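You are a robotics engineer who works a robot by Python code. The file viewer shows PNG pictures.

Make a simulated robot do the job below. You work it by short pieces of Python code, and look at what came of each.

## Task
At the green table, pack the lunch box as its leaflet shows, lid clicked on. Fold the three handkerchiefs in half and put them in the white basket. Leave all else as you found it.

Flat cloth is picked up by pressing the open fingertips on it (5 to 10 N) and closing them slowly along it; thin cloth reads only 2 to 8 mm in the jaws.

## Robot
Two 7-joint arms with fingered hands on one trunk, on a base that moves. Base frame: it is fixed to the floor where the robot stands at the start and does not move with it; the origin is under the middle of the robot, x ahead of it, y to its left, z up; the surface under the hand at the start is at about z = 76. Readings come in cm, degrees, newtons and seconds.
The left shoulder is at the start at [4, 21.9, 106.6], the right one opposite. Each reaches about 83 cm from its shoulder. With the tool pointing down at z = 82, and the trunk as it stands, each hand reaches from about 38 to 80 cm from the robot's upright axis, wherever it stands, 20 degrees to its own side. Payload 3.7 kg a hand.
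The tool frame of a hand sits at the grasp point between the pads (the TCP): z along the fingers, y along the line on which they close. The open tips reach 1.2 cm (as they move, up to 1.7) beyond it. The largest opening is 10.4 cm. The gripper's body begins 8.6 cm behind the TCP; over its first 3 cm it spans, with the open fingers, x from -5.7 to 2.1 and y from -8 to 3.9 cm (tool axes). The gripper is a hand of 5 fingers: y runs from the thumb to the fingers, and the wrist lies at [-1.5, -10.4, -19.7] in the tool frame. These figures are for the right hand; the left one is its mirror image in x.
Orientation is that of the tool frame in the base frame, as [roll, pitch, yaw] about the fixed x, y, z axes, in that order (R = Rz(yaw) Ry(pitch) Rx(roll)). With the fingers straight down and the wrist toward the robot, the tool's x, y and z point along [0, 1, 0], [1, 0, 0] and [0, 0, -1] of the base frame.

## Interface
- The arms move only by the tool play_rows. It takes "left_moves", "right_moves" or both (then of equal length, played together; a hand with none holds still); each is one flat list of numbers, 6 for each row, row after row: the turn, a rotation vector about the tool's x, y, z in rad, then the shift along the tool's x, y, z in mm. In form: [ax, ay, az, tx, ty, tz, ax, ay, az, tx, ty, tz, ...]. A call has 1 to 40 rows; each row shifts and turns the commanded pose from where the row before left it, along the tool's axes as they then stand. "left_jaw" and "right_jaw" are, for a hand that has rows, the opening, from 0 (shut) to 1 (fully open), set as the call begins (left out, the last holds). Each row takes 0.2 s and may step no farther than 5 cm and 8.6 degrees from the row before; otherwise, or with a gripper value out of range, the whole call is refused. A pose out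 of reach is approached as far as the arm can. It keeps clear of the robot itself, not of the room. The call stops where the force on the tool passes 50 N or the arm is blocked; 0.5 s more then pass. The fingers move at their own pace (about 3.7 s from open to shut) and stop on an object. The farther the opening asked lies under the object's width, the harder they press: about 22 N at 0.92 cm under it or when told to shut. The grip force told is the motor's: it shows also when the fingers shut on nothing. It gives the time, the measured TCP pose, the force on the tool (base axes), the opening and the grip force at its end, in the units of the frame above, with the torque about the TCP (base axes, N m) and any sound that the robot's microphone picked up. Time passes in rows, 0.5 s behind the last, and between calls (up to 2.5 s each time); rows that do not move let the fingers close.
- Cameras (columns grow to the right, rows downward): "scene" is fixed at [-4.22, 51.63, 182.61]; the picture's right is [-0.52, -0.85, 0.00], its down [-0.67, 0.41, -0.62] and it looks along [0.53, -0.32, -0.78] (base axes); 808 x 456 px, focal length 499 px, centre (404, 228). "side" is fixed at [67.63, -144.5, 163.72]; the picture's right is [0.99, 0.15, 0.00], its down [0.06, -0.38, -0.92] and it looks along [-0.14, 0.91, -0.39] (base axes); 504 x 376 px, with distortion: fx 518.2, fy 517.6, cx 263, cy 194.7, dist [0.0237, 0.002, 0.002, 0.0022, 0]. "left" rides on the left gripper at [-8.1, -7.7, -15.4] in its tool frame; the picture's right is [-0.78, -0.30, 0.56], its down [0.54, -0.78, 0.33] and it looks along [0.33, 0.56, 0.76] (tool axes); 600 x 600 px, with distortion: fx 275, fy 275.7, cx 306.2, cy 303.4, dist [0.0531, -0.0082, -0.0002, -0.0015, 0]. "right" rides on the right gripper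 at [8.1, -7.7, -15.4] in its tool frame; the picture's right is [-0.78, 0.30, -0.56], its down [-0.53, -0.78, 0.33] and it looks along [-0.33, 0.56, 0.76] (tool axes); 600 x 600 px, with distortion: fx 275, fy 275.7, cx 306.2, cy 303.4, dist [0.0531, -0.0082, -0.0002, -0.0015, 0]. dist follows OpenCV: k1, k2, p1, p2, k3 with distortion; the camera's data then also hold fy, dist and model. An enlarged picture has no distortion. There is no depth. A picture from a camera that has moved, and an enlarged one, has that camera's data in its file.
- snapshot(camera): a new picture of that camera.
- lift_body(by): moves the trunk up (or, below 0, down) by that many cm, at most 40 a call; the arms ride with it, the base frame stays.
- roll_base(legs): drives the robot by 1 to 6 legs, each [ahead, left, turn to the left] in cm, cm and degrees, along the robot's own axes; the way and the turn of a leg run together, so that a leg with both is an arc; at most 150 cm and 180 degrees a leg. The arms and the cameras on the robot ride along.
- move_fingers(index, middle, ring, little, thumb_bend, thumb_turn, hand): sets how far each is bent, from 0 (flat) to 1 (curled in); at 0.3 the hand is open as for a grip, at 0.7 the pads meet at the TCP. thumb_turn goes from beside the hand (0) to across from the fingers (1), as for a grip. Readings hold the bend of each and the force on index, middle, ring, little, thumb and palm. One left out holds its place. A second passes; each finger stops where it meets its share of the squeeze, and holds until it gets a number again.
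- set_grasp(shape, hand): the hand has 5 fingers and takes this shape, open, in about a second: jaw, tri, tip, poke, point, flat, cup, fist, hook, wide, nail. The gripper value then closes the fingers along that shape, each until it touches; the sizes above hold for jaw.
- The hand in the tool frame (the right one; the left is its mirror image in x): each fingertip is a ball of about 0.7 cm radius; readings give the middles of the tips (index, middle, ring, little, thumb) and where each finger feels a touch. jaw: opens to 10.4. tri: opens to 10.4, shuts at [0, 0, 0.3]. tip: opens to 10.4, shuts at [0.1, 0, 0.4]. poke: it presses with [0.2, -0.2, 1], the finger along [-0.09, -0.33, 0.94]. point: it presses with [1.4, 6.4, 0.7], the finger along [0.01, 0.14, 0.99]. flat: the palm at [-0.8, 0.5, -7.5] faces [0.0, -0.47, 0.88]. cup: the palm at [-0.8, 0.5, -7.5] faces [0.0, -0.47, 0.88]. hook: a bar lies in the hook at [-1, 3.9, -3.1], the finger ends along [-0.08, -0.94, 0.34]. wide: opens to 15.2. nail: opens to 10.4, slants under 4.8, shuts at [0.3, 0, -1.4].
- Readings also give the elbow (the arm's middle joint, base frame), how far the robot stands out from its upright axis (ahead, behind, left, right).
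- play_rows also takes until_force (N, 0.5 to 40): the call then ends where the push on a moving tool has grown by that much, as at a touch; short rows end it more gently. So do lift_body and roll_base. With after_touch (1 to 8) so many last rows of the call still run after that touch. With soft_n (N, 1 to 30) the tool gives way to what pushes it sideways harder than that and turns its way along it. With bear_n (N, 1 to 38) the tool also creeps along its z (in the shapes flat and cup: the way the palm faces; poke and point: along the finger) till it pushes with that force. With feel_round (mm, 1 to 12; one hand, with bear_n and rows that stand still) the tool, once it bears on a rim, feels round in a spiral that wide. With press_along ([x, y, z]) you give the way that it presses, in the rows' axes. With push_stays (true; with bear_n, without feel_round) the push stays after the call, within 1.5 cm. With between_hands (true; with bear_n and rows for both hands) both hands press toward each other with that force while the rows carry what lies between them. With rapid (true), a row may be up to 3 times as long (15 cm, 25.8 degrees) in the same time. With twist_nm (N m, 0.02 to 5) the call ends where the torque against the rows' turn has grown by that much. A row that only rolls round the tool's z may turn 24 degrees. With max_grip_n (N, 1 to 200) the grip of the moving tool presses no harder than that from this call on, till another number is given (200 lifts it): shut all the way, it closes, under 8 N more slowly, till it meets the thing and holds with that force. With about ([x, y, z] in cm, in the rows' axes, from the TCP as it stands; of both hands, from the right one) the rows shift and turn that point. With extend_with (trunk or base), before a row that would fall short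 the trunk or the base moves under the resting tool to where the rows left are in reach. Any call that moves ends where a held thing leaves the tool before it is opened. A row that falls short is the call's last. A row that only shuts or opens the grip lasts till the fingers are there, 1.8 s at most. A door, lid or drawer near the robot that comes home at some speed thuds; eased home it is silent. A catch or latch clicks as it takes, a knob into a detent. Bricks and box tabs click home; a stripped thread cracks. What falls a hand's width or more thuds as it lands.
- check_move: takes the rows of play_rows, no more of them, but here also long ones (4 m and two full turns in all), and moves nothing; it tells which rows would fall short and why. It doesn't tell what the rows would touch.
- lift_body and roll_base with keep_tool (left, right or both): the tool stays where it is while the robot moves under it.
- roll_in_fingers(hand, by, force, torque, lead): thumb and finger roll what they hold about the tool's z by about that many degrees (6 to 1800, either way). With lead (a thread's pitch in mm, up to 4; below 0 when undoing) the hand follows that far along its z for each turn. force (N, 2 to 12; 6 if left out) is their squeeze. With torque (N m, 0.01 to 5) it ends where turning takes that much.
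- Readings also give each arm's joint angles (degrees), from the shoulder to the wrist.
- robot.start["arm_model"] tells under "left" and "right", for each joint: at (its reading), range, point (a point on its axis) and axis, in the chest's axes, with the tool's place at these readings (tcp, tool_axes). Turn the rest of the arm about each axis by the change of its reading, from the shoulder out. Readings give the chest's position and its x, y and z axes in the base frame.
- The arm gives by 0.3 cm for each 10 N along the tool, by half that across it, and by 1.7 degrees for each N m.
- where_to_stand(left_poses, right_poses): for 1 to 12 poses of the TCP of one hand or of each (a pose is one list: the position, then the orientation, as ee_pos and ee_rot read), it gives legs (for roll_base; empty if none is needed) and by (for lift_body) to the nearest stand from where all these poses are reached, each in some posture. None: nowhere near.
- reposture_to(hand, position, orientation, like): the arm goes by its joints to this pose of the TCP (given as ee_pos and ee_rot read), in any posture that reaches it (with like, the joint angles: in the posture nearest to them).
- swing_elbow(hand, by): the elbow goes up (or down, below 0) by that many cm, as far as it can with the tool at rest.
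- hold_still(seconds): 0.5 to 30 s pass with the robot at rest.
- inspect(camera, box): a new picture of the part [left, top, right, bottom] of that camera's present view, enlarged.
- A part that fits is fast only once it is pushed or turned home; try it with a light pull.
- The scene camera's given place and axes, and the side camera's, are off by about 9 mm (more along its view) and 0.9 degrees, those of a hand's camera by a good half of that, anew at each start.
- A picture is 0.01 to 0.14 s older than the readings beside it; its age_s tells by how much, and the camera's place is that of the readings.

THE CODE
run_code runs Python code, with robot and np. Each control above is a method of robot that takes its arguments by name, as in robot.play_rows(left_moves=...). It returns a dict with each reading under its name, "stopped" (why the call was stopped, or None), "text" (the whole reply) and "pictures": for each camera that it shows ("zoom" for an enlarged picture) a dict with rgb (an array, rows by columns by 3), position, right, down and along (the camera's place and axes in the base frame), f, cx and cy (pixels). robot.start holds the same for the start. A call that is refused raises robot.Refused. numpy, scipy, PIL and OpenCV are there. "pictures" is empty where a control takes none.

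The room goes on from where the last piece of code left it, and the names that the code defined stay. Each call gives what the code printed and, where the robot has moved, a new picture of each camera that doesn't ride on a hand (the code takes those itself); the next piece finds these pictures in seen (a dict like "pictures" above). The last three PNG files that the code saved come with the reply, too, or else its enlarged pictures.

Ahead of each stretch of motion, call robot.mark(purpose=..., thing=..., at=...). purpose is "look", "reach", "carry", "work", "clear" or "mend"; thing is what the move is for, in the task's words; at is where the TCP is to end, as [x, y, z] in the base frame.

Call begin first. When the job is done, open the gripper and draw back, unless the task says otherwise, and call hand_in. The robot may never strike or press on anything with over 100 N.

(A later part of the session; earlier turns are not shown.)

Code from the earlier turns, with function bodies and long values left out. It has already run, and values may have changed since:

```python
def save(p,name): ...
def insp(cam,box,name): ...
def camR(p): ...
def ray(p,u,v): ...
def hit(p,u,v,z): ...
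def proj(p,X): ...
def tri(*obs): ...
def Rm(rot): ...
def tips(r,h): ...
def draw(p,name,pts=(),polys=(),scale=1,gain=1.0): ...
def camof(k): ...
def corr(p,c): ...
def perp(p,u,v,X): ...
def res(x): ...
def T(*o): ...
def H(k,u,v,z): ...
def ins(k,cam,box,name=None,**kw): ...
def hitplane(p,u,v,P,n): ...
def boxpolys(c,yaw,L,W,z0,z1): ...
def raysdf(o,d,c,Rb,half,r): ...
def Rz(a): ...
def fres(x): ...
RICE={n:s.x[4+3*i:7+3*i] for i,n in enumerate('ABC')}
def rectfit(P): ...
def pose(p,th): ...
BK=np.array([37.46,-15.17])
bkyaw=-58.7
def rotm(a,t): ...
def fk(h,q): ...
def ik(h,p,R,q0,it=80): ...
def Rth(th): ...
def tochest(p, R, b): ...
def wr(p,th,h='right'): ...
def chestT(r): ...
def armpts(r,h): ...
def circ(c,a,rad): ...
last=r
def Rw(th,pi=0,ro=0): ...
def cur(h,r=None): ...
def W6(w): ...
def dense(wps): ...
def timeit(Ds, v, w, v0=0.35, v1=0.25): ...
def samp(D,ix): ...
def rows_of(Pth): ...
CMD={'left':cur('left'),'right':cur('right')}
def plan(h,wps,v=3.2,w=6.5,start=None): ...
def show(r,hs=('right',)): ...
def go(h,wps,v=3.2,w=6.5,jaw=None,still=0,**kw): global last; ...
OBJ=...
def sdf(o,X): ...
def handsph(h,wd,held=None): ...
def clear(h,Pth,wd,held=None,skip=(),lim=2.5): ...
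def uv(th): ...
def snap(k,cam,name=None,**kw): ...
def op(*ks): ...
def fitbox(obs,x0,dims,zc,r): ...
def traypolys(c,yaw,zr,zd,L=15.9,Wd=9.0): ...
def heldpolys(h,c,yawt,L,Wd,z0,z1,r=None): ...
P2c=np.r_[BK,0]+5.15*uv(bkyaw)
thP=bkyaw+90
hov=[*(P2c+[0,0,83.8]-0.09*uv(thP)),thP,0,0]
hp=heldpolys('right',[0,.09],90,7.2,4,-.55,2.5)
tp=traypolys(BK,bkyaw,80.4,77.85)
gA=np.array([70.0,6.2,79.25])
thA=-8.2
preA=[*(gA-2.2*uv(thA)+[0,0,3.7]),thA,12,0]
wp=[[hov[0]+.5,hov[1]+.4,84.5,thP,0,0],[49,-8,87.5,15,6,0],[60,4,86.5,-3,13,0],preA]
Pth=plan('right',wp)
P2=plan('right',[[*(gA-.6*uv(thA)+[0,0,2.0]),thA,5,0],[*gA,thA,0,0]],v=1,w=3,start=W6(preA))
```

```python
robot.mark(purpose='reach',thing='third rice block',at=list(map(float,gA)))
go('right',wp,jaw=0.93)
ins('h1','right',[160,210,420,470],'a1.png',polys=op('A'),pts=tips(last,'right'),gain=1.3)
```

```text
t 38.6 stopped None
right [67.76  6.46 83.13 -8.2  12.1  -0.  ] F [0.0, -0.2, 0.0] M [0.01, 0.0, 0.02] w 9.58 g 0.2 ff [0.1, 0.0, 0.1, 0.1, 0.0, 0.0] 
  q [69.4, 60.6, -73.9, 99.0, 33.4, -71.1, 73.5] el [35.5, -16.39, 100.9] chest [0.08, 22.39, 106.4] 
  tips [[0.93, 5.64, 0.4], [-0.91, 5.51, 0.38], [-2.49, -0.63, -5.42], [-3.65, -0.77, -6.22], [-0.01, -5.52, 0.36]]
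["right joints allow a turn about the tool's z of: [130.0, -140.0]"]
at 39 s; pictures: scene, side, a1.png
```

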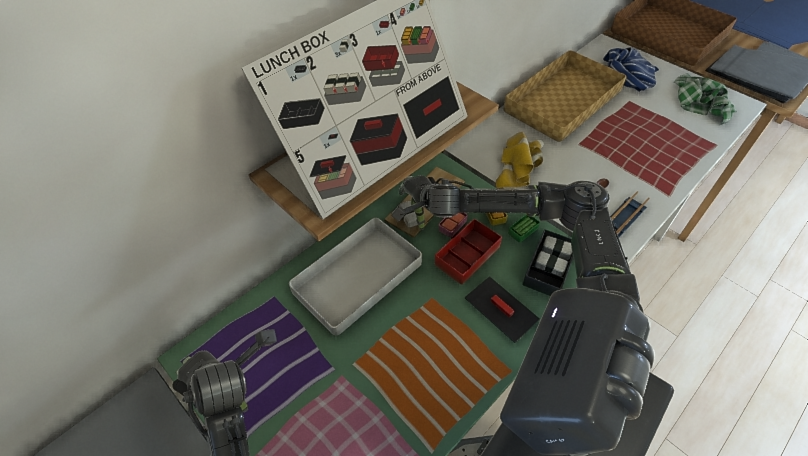

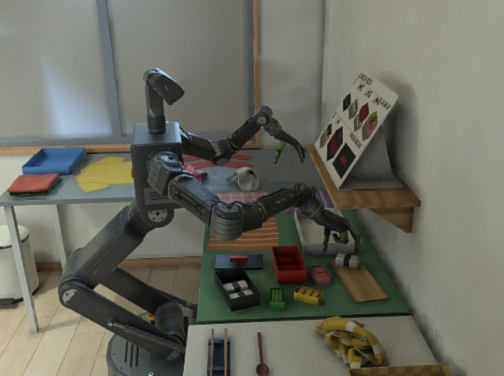

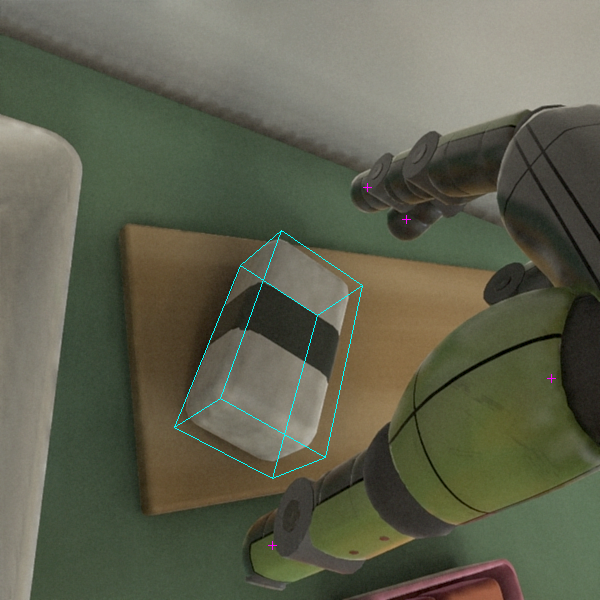

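```python
a1=fitbox({'h1':[(298,246),(340,273),(347,305),(334,370),(320,428),(298,453),(243,447),(205,428),(186,400),(207,346),(230,287),(258,251)]},RICE['A'],[7.1,3.95,3],78.3,.55)
gA=np.array([a1[0],a1[1],79.25]); thA=(a1[2]-8.2)/2
assert np.linalg.norm(gA[:2]-[70,6.2])<.6
go('right',[[*(gA-.6*uv(thA)+[0,0,2.0]),thA,5,0],[*gA,thA,0,0]],v=1.2,w=3)
go('right',[],jaw=0.57,still=6,max_grip_n=4)
ft=np.array(last['right_fingertips']); yo=((ft[0,1]+ft[1,1])/2+ft[4,1])/2
hp=heldpolys('right',[0,yo],90,7.2,4,-.55,2.5)
ins('h1','right',[190,230,430,470],'a1.png',polys=hp,pts=tips(last,'right'),gain=1.3)
P0c=np.r_[BK,0]-5.15*uv(bkyaw)
hov=[*(P0c+[0,0,83.8]-yo*uv(thP)),thP,0,0]
wp=[[*(gA-.5*uv(thA)+[0,0,1.5]),thA,3,0],[*(gA-4*uv(5)+[0,0,4.8]),thA+2,10,0],[55,0,86.5,10,6,0],[42,-7.5,86,27,1,0],hov]
Pth=plan('right',wp,v=2.8,w=6); clear('right',Pth,7.2,held=(2,3.6,-.5,2.5),skip=('A',))
print(robot.check_move(right_moves=rows_of(Pth))['text'])
```

```text
[69.94  6.11 -8.64] [ 0.01  0.04 -0.01  0.04 -0.    0.09 -0.03 -0.01  0.03  0.04  0.05 -0.06]
t 40.3 stopped None
right [69.94  6.07 79.37 -8.3   0.1   0.1 ] F [0.0, 0.0, 0.1] M [-0.01, 0.01, 0.0] w 9.58 g 0.1 ff [0.1, 0.0, 0.0, 0.0, 0.0, 0.0] 
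  q [70.0, 54.3, -72.9, 82.0, 46.7, -68.3, 60.7] el [37.29, -13.58, 100.09] chest [0.1, 22.4, 106.4] 
  tips [[0.93, 5.64, 0.4], [-0.91, 5.51, 0.38], [-2.49, -0.63, -5.42], [-3.65, -0.77, -6.22], [-0.01, -5.52, 0.36]]
["right joints allow a turn about the tool's z of: [90.0, -90.0]"]
t 42.0 stopped None
right [69.96  6.09 79.39 -8.3   0.2   0.1 ] F [0.0, 0.1, 0.2] M [-0.02, 0.0, 0.0] w 6.76 g 4.7 ff [2.4, 1.6, 0.0, 0.0, 4.0, 0.0] 
  q [70.0, 54.3, -73.0, 82.1, 46.6, -68.2, 60.8] el [37.3, -13.6, 100.21] chest [0.1, 22.4, 106.4] 
  tips [[0.88, 4.11, 0.39], [-0.89, 4.11, 0.39], [-2.42, -0.62, -6.09], [-3.6, -0.68, -6.72], [0.03, -4.17, 0.29]]
["right joints allow a turn about the tool's z of: [90.0, -90.0]"]
17 rows {'board': (-0.05, 'sph13', 'row0.0'), 'table': (0.75, 'sph13', 'row0.0'), 'shelf': (2.04, 'sph11', 'row1.2'), 'red': (2.11, 'sph13', 'row6.2'), 'black': (0.9, 'sph13', 'row17.8'), 'B': (2.45, 'sph15', 'row17.8')}
every row is in reach
right fingertips at the last pose, as now bent (base frame): [[37.8, -7.8, 83.5], [38.7, -9.4, 83.5], [35.5, -13.2, 90.1], [36.0, -14.2, 90.6], [31.2, -12.9, 83.6]]
at 42 s; pictures: scene, side, a1.png
```

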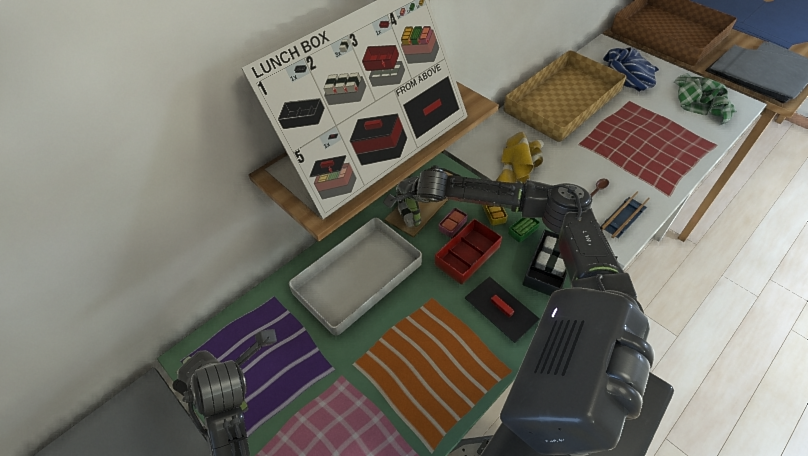

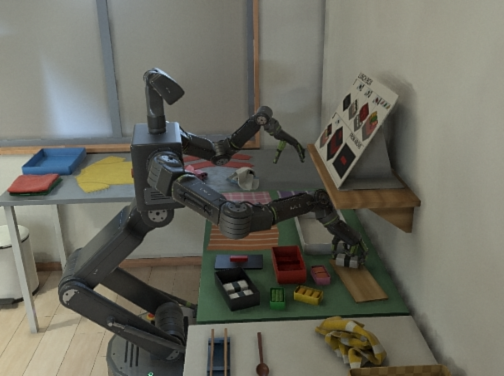

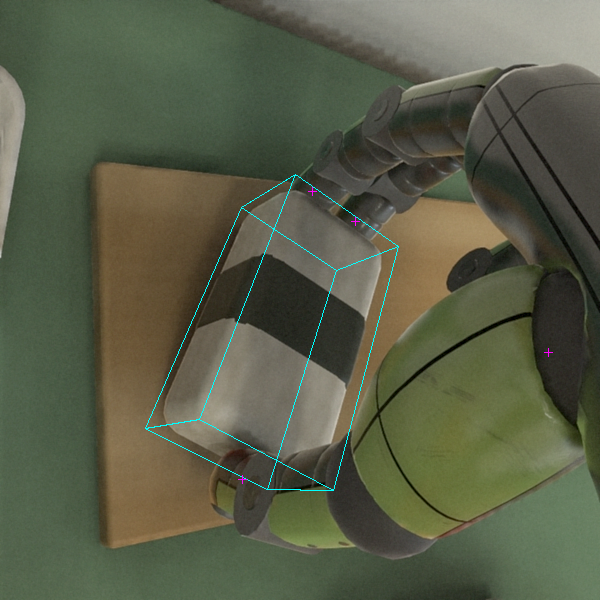

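```python
robot.mark(purpose='carry',thing='third rice block into the black tray',at=[float(hov[0]),float(hov[1]),81.75])
go('right',wp,v=2.8,w=6)
hp=heldpolys('right',[0.05,yo],90,7.2,4,-.45,2.6)
ins('h1','right',[170,220,450,500],'a1.png',polys=tp+hp,gain=1.7,scale=1.4)
ins('s1','scene',[500,215,610,315],'a2.png',polys=tp+hp,gain=1.7)
ins('s2','side',[195,235,295,315],'a3.png',polys=tp+hp,gain=1.5,scale=1.4)
```

```text
t 46.6 stopped None
right [ 34.75 -10.76  83.93  31.2    0.2   -0.  ] F [0.0, 0.2, -0.7] M [-0.03, 0.0, 0.0] w 6.73 g 3.8 ff [2.5, 1.6, 0.0, 0.0, 4.2, 0.0] 
  q [70.5, 135.5, -90.4, 137.6, 98.7, -33.8, -15.5] el [0.3, -25.9, 113.59] chest [-0.1, 22.29, 106.5] 
  tips [[0.88, 4.11, 0.39], [-0.89, 4.11, 0.39], [-2.53, -0.63, -6.35], [-3.65, -0.64, -6.82], [0.03, -4.17, 0.29]]
["right joints allow a turn about the tool's z of: [10.0, -160.0]"]
at 47 s; pictures: scene, side, a1.png, a2.png, a3.png
```

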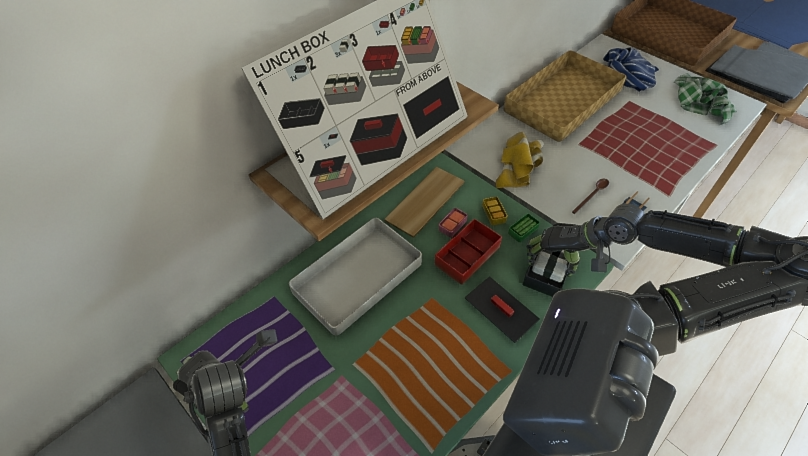

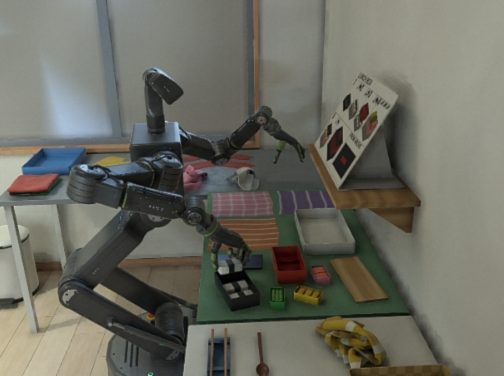

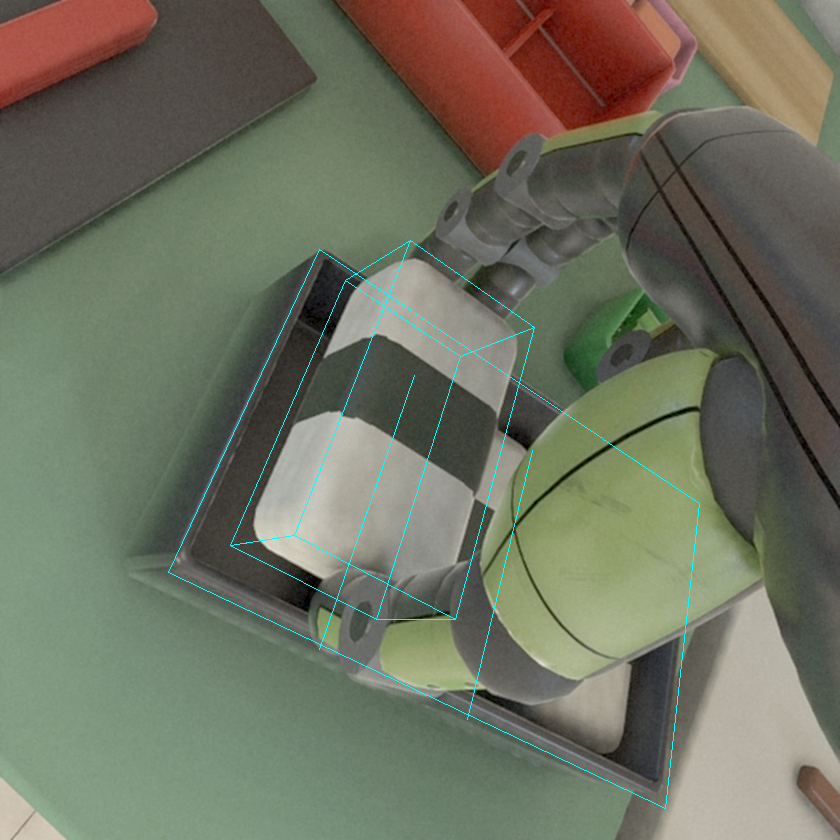

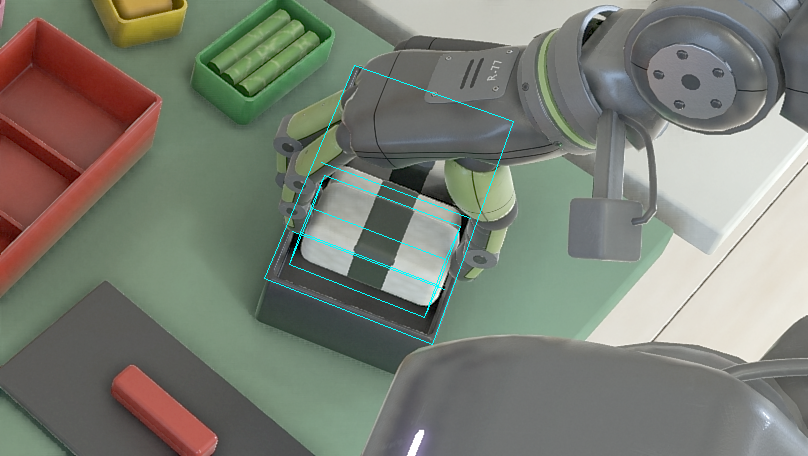

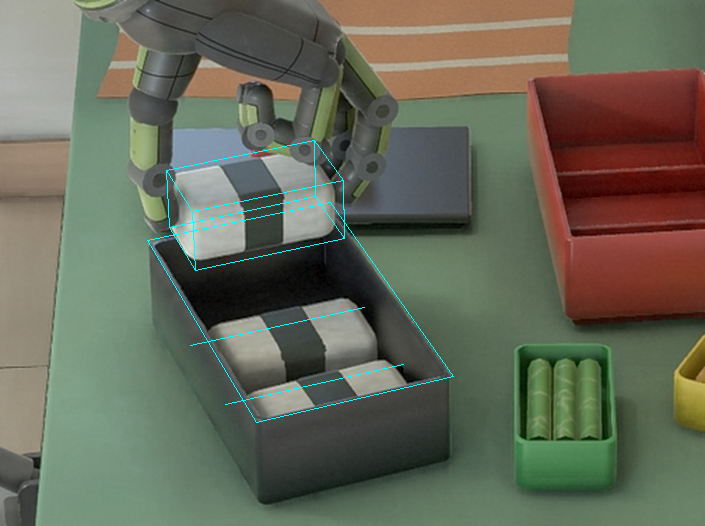

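```python
p=np.array(hov[:3])+0.13*uv(thP+90); p[2]=81.62
r=go('right',[[*p,thP,0,0]],v=0.7,until_force=2.0)
ins('h1','right',[170,220,450,500],'a1.png',gain=1.7)
if not r['stopped']:
    robot.mark(purpose='clear',thing='third rice block',at=[float(p[0]),float(p[1]),84.5])
    go('right',[],jaw=0.85,still=3)
ins('h2','right',[170,220,450,500],'a2.png',gain=1.7)
ins('s1','scene',[500,215,610,315],'a3.png',gain=1.7)
```

```text
t 48.1 stopped None
right [ 34.71 -10.69  81.74  31.2    0.2   -0.1 ] F [-0.1, -0.2, -0.8] M [0.03, -0.02, 0.01] w 6.73 g 4.5 ff [2.6, 1.7, 0.0, 0.1, 4.2, 0.0] 
  q [69.5, 133.6, -95.0, 137.2, 93.7, -29.5, -13.6] el [1.31, -26.3, 113.5] chest [-0.09, 22.29, 106.51] 
  tips [[0.88, 4.11, 0.39], [-0.89, 4.11, 0.39], [-2.53, -0.63, -6.35], [-3.65, -0.64, -6.82], [0.03, -4.17, 0.29]]
["right joints allow a turn about the tool's z of: [0.0, -180.0]"]
t 49.7 stopped None
right [ 34.69 -10.65  81.76  31.2    0.2   -0.  ] F [-0.2, -0.1, 0.1] M [0.02, -0.02, 0.0] w 8.8 g 0.1 ff [0.0, 0.0, 0.0, 0.0, 0.1, 0.0] 
  q [69.5, 133.6, -95.0, 137.2, 93.7, -29.5, -13.5] el [1.31, -26.3, 113.5] chest [-0.1, 22.3, 106.51] 
  tips [[0.9, 5.19, 0.32], [-0.96, 5.08, 0.37], [-2.5, -0.7, -5.58], [-3.69, -0.7, -6.27], [-0.02, -5.13, 0.31]]
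["right joints allow a turn about the tool's z of: [0.0, -180.0]"]
at 50 s; pictures: scene, side, a1.png, a2.png, a3.png
```

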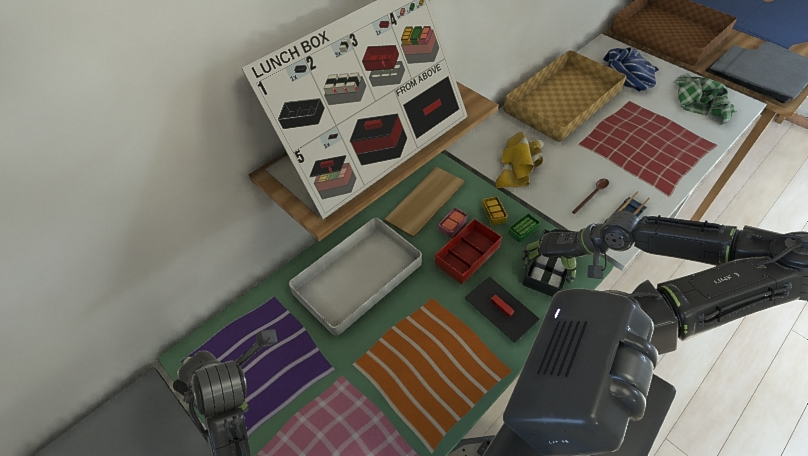

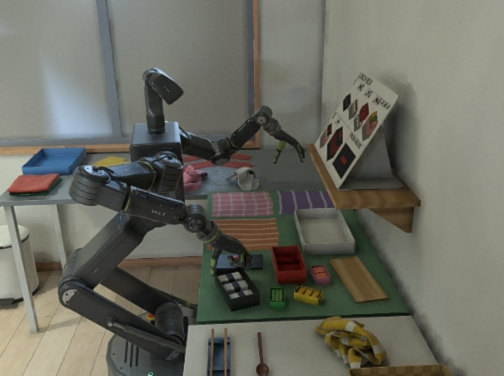

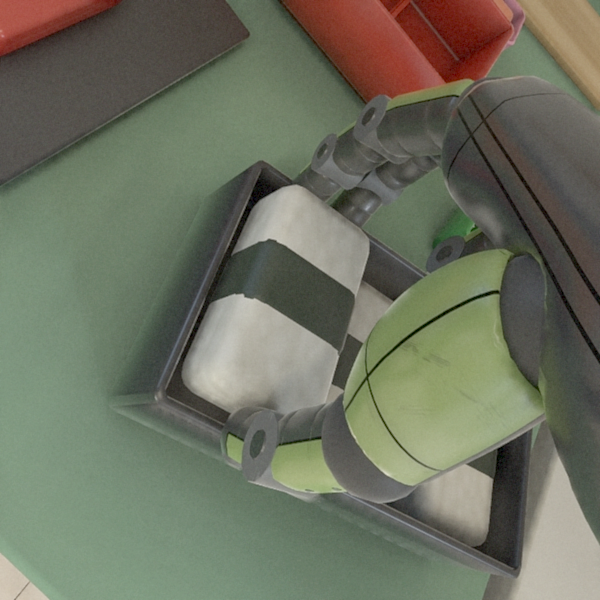

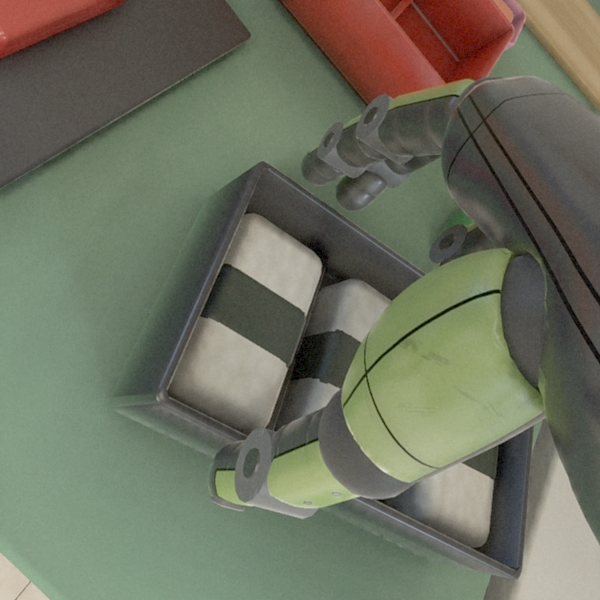

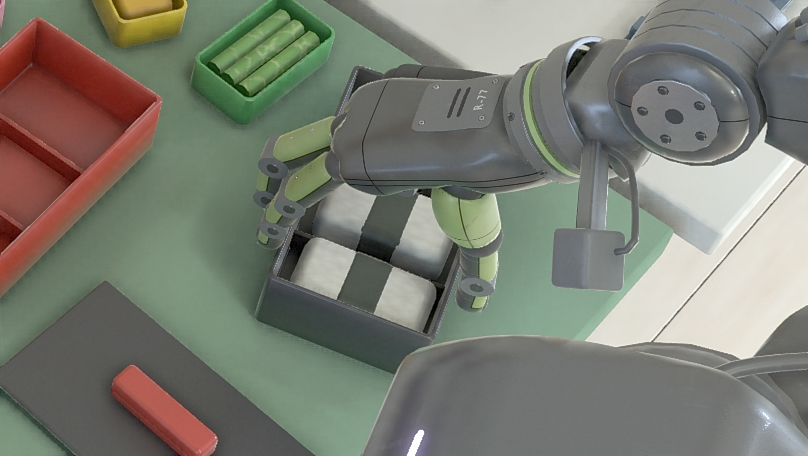

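```python
OBJ['A']=(P0c[:2],bkyaw+90,7.2,4,76.3,79.35)
gR=np.array([51.09,0.19,80.2]); thR=14.6
c=CMD['right']
wp=[[c[0]+1,c[1]+.6,84.3,30,0,0],[44,-3.5,86,20,0,0],[gR[0],gR[1],84.0,thR,0,0]]
Pth=plan('right',wp); clear('right',Pth,10.3)
robot.mark(purpose='reach',thing='red tray',at=list(map(float,gR)))
go('right',wp,jaw=1.0)
rp=traypolys([51.09,.19],thR-90,81.2,78.5)
ins('h1','right',[100,170,450,520],'a1.png',polys=rp,pts=tips(last,'right'),gain=1.4,scale=1.4)
ins('s1','scene',[420,200,530,300],'a2.png',polys=rp,pts=tips(last,'right'),gain=1.4)
ins('s2','side',[200,255,280,320],'a3.png',polys=tp,gain=1.5,scale=1.4)
```

```text
9 rows {'A': (1.97, 'sph0', 'row0.0'), 'black': (0.68, 'sph0', 'row0.0'), 'red': (1.71, 'sph1', 'row9.2')}
t 52.6 stopped None
right [50.98  0.17 84.17 14.7  -0.   -0.1 ] F [0.0, -0.1, 0.2] M [0.0, 0.0, 0.0] w 10.38 g 0.1 ff [0.1, 0.0, 0.0, 0.0, 0.1, 0.0] 
  q [65.5, 92.2, -71.6, 126.8, 59.8, -57.7, 49.1] el [22.7, -26.52, 106.9] chest [0.02, 22.34, 106.53] 
  tips [[0.85, 5.84, 0.28], [-0.79, 5.93, 0.37], [-2.5, -0.7, -5.58], [-3.6, -0.86, -6.2], [-0.03, -5.87, 0.12]]
["right joints allow a turn about the tool's z of: [120.0, -210.0]"]
at 53 s; pictures: scene, side, a1.png, a2.png, a3.png
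```

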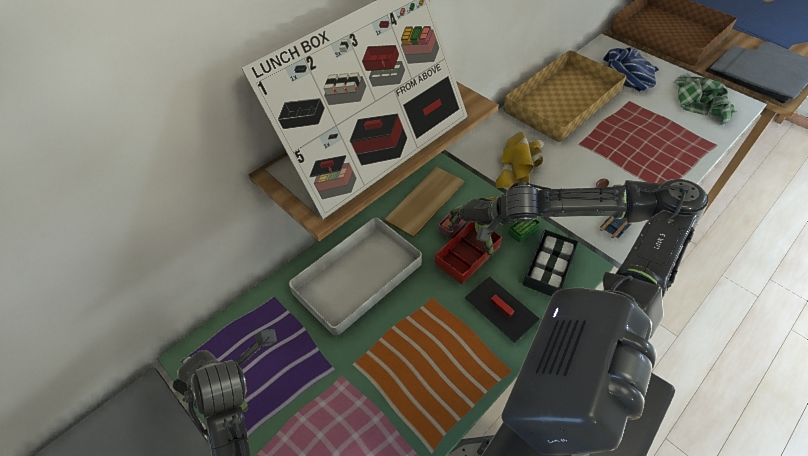

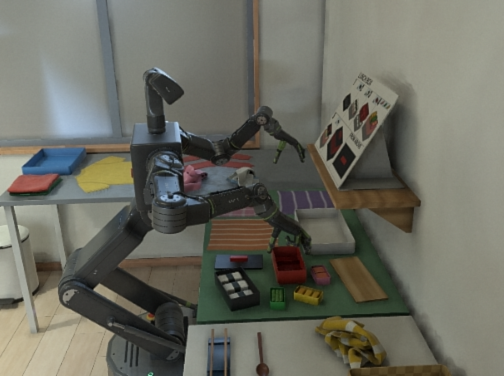

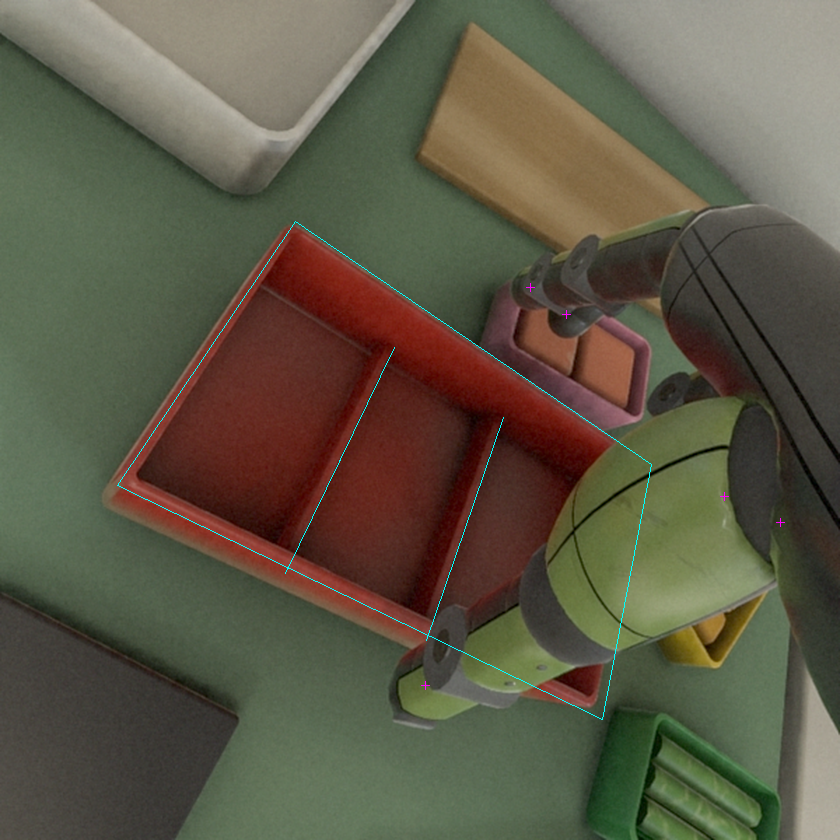

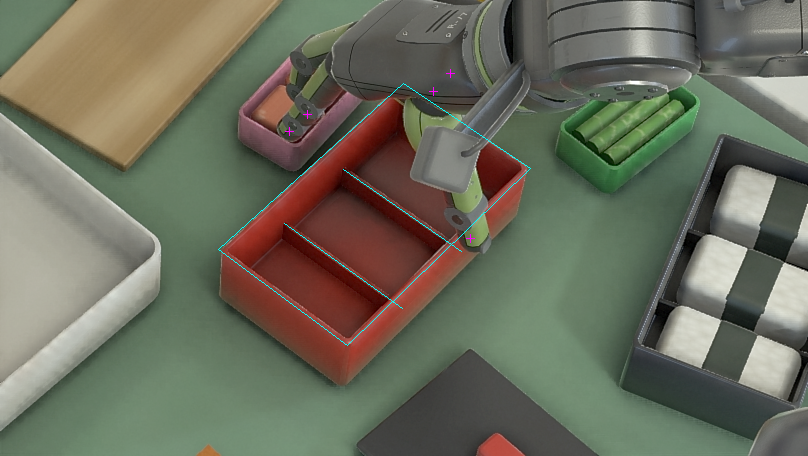

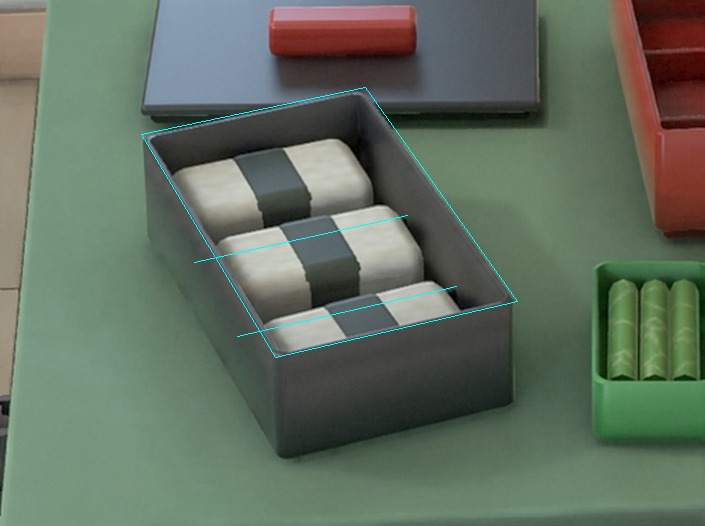

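```python
r=go('right',[[gR[0]+.05,gR[1]+.05,80.1,thR,0,0]],v=1.0,until_force=3)
if not r['stopped']:
    go('right',[],jaw=0.72,still=5,max_grip_n=9)
ins('h1','right',[100,170,450,520],'a1.png',polys=rp,pts=tips(last,'right'),gain=1.4,scale=1.4)
ins('s2','side',[250,225,340,295],'a3.png',polys=rp,gain=1.5,scale=1.4)
```

```text
t 54.5 stopped None
right [51.08  0.26 80.27 14.7  -0.1   0.  ] F [0.0, -0.4, -0.1] M [0.05, -0.01, 0.03] w 10.38 g 0.1 ff [0.0, 0.0, 0.0, 0.0, 0.0, 0.0] 
  q [61.2, 90.7, -75.1, 125.3, 52.6, -52.7, 53.3] el [23.31, -26.2, 106.29] chest [0.03, 22.34, 106.53] 
  tips [[0.85, 5.84, 0.28], [-0.79, 5.93, 0.37], [-2.5, -0.7, -5.58], [-3.6, -0.86, -6.2], [-0.03, -5.87, 0.12]]
["right joints allow a turn about the tool's z of: [120.0, -210.0]"]
t 56.5 stopped None
right [51.07  0.29 80.28 14.7  -0.1   0.  ] F [0.1, -0.1, 0.2] M [0.0, -0.01, 0.0] w 8.77 g 8.8 ff [4.6, 4.1, 0.0, 0.0, 8.8, 0.1] 
  q [61.2, 90.7, -75.1, 125.4, 52.5, -52.7, 53.4] el [23.31, -26.2, 106.29] chest [0.02, 22.34, 106.53] 
  tips [[0.75, 4.95, 0.36], [-0.93, 4.97, 0.39], [-2.52, -0.55, -6.36], [-3.63, -0.58, -6.98], [0.0, -5.08, 0.23]]
["right joints allow a turn about the tool's z of: [120.0, -210.0]"]
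at 57 s; pictures: scene, side, a1.png, a3.png
```

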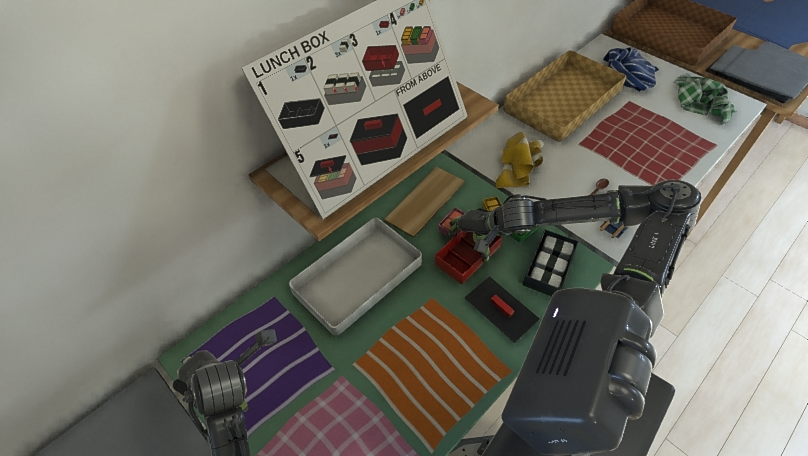

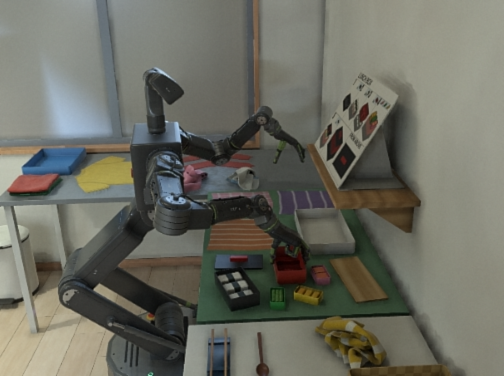

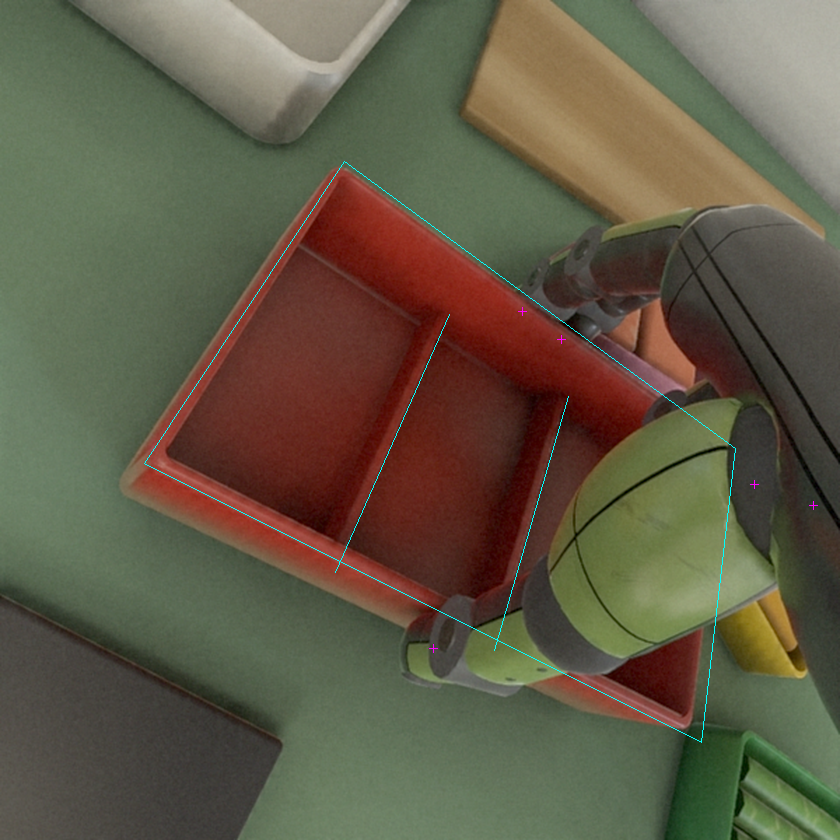

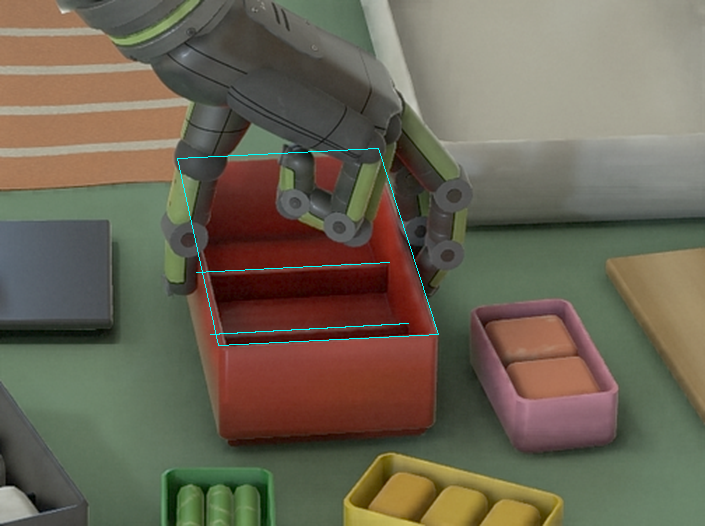

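```python
hov=[*(np.r_[BK,85.3]+0.06*uv(thP)),thP,0,0]
wp=[[gR[0]-.3,gR[1]-.3,83.5,thR,0,0],[48,-4,86.6,18,0,0],[40,-12.5,86.8,29,0,0],hov]
Pth=plan('right',wp,v=2.5); clear('right',Pth,9,held=(7.9,4.5,-1,4.3),skip=('red',))
robot.mark(purpose='carry',thing='red tray onto the black tray',at=[float(hov[0]),float(hov[1]),83.9])
go('right',wp,v=2.5)
hp=heldpolys('right',[0,-.06],0,15.8,8.9,-.92,3.48)
ins('h1','right',[100,170,450,520],'a1.png',polys=tp[:1]+hp,gain=1.6,scale=1.4)
ins('s1','scene',[500,200,610,300],'a2.png',polys=tp[:1]+hp,gain=1.6)
ins('s2','side',[195,245,280,315],'a3.png',polys=tp[:1]+hp,gain=1.5,scale=1.6)
```

```text
12 rows {'pink': (1.17, 'sph2', 'row0.0'), 'lid': (2.36, 'sph0', 'row0.0'), 'basket': (2.35, 'sph21', 'row0.0'), 'table': (-0.2, 'sph13', 'row0.0'), 'black': (0.6, 'sph13', 'row12.8'), 'A': (1.66, 'sph20', 'row12.8'), 'B': (1.65, 'sph17', 'row12.8'), 'C': (1.66, 'sph14', 'row12.8')}
t 59.9 stopped None
right [ 37.48 -15.12  85.44  31.1   -0.1   -0.1 ] F [0.2, 0.0, -1.2] M [-0.01, 0.02, 0.02] w 8.77 g 9.3 ff [4.9, 4.1, 0.0, 0.1, 9.0, 0.0] 
  q [75.9, 132.9, -88.1, 127.3, 107.4, -42.8, -24.9] el [1.01, -26.6, 111.61] chest [-0.08, 22.28, 106.51] 
  tips [[0.75, 4.95, 0.36], [-0.93, 4.97, 0.39], [-2.46, -0.51, -6.49], [-3.63, -0.58, -6.98], [0.0, -5.08, 0.23]]
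["right joints allow a turn about the tool's z of: [50.0, -140.0]"]
at 60 s; pictures: scene, side, a1.png, a2.png, a3.png
```

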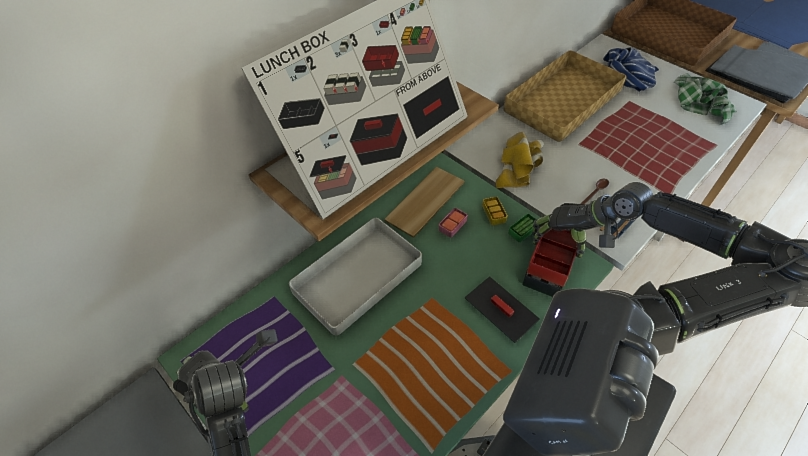

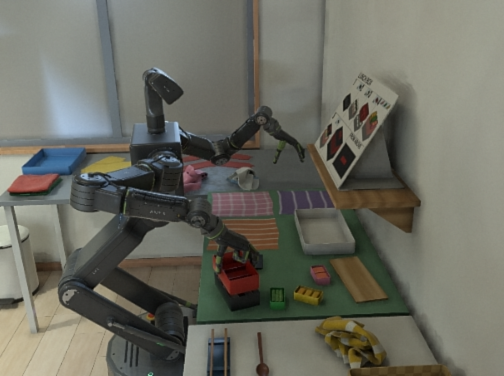

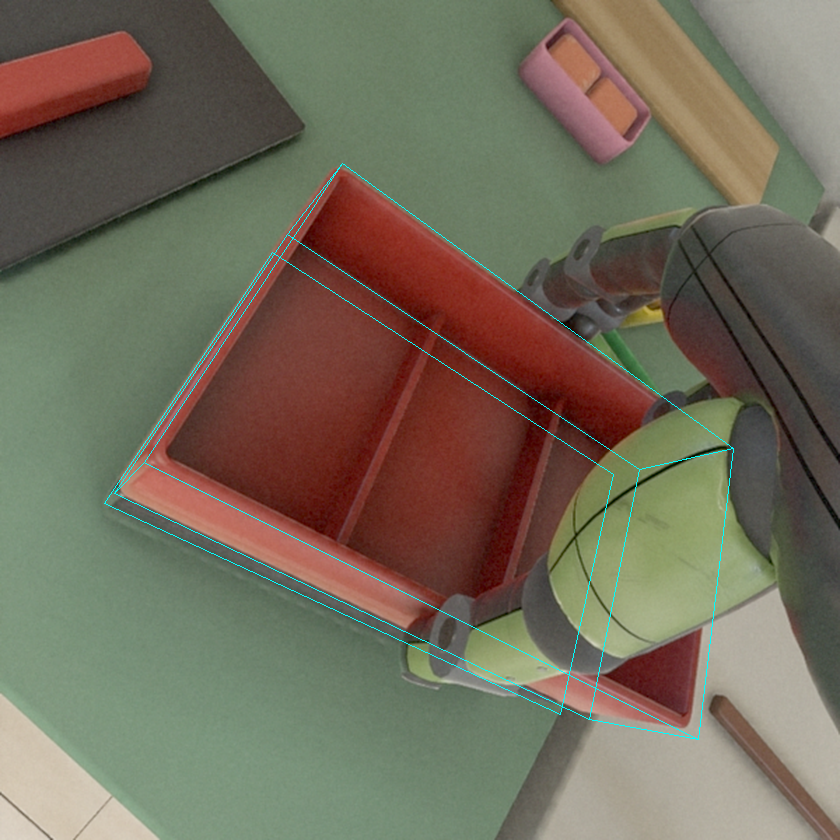

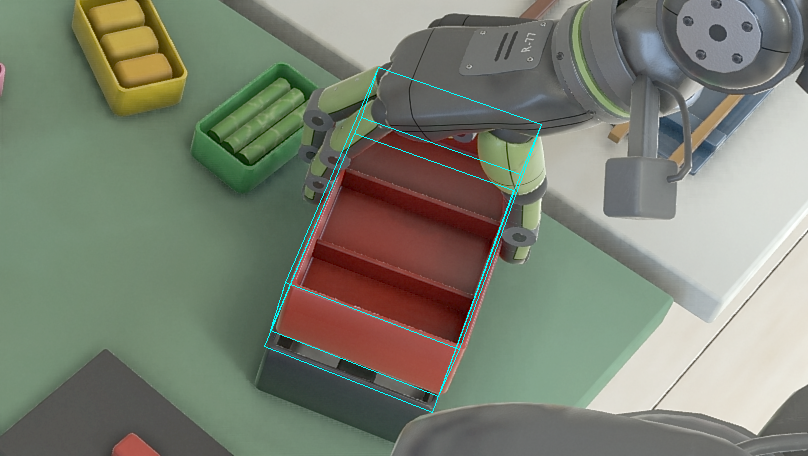

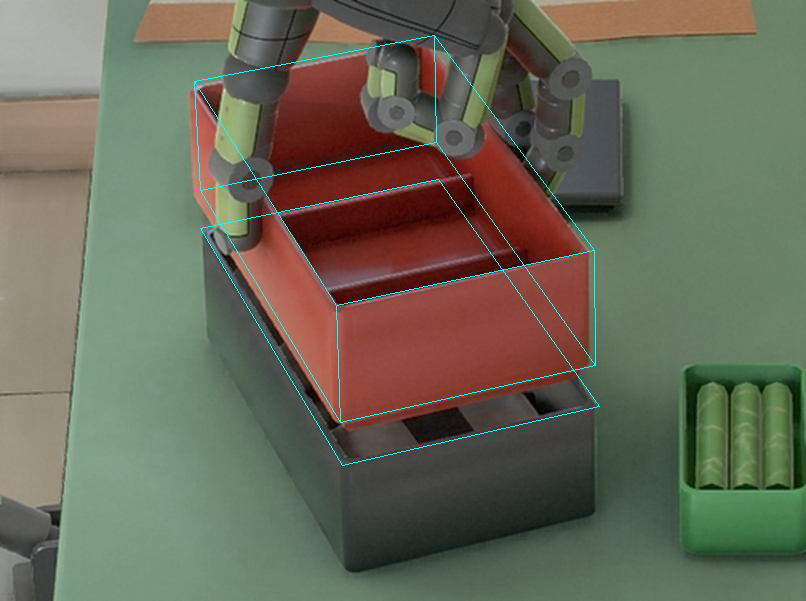

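```python
ins('s1','scene',[515,238,590,300],'a1.png',gain=1.7,scale=1.5)
ins('s2','side',[208,250,268,312],'a2.png',gain=1.6,scale=2.2)
ins('h1','right',[130,330,290,490],'a3.png',gain=1.7,scale=1.4)
```

```text
at 60 s; pictures: a1.png, a2.png, a3.png
```

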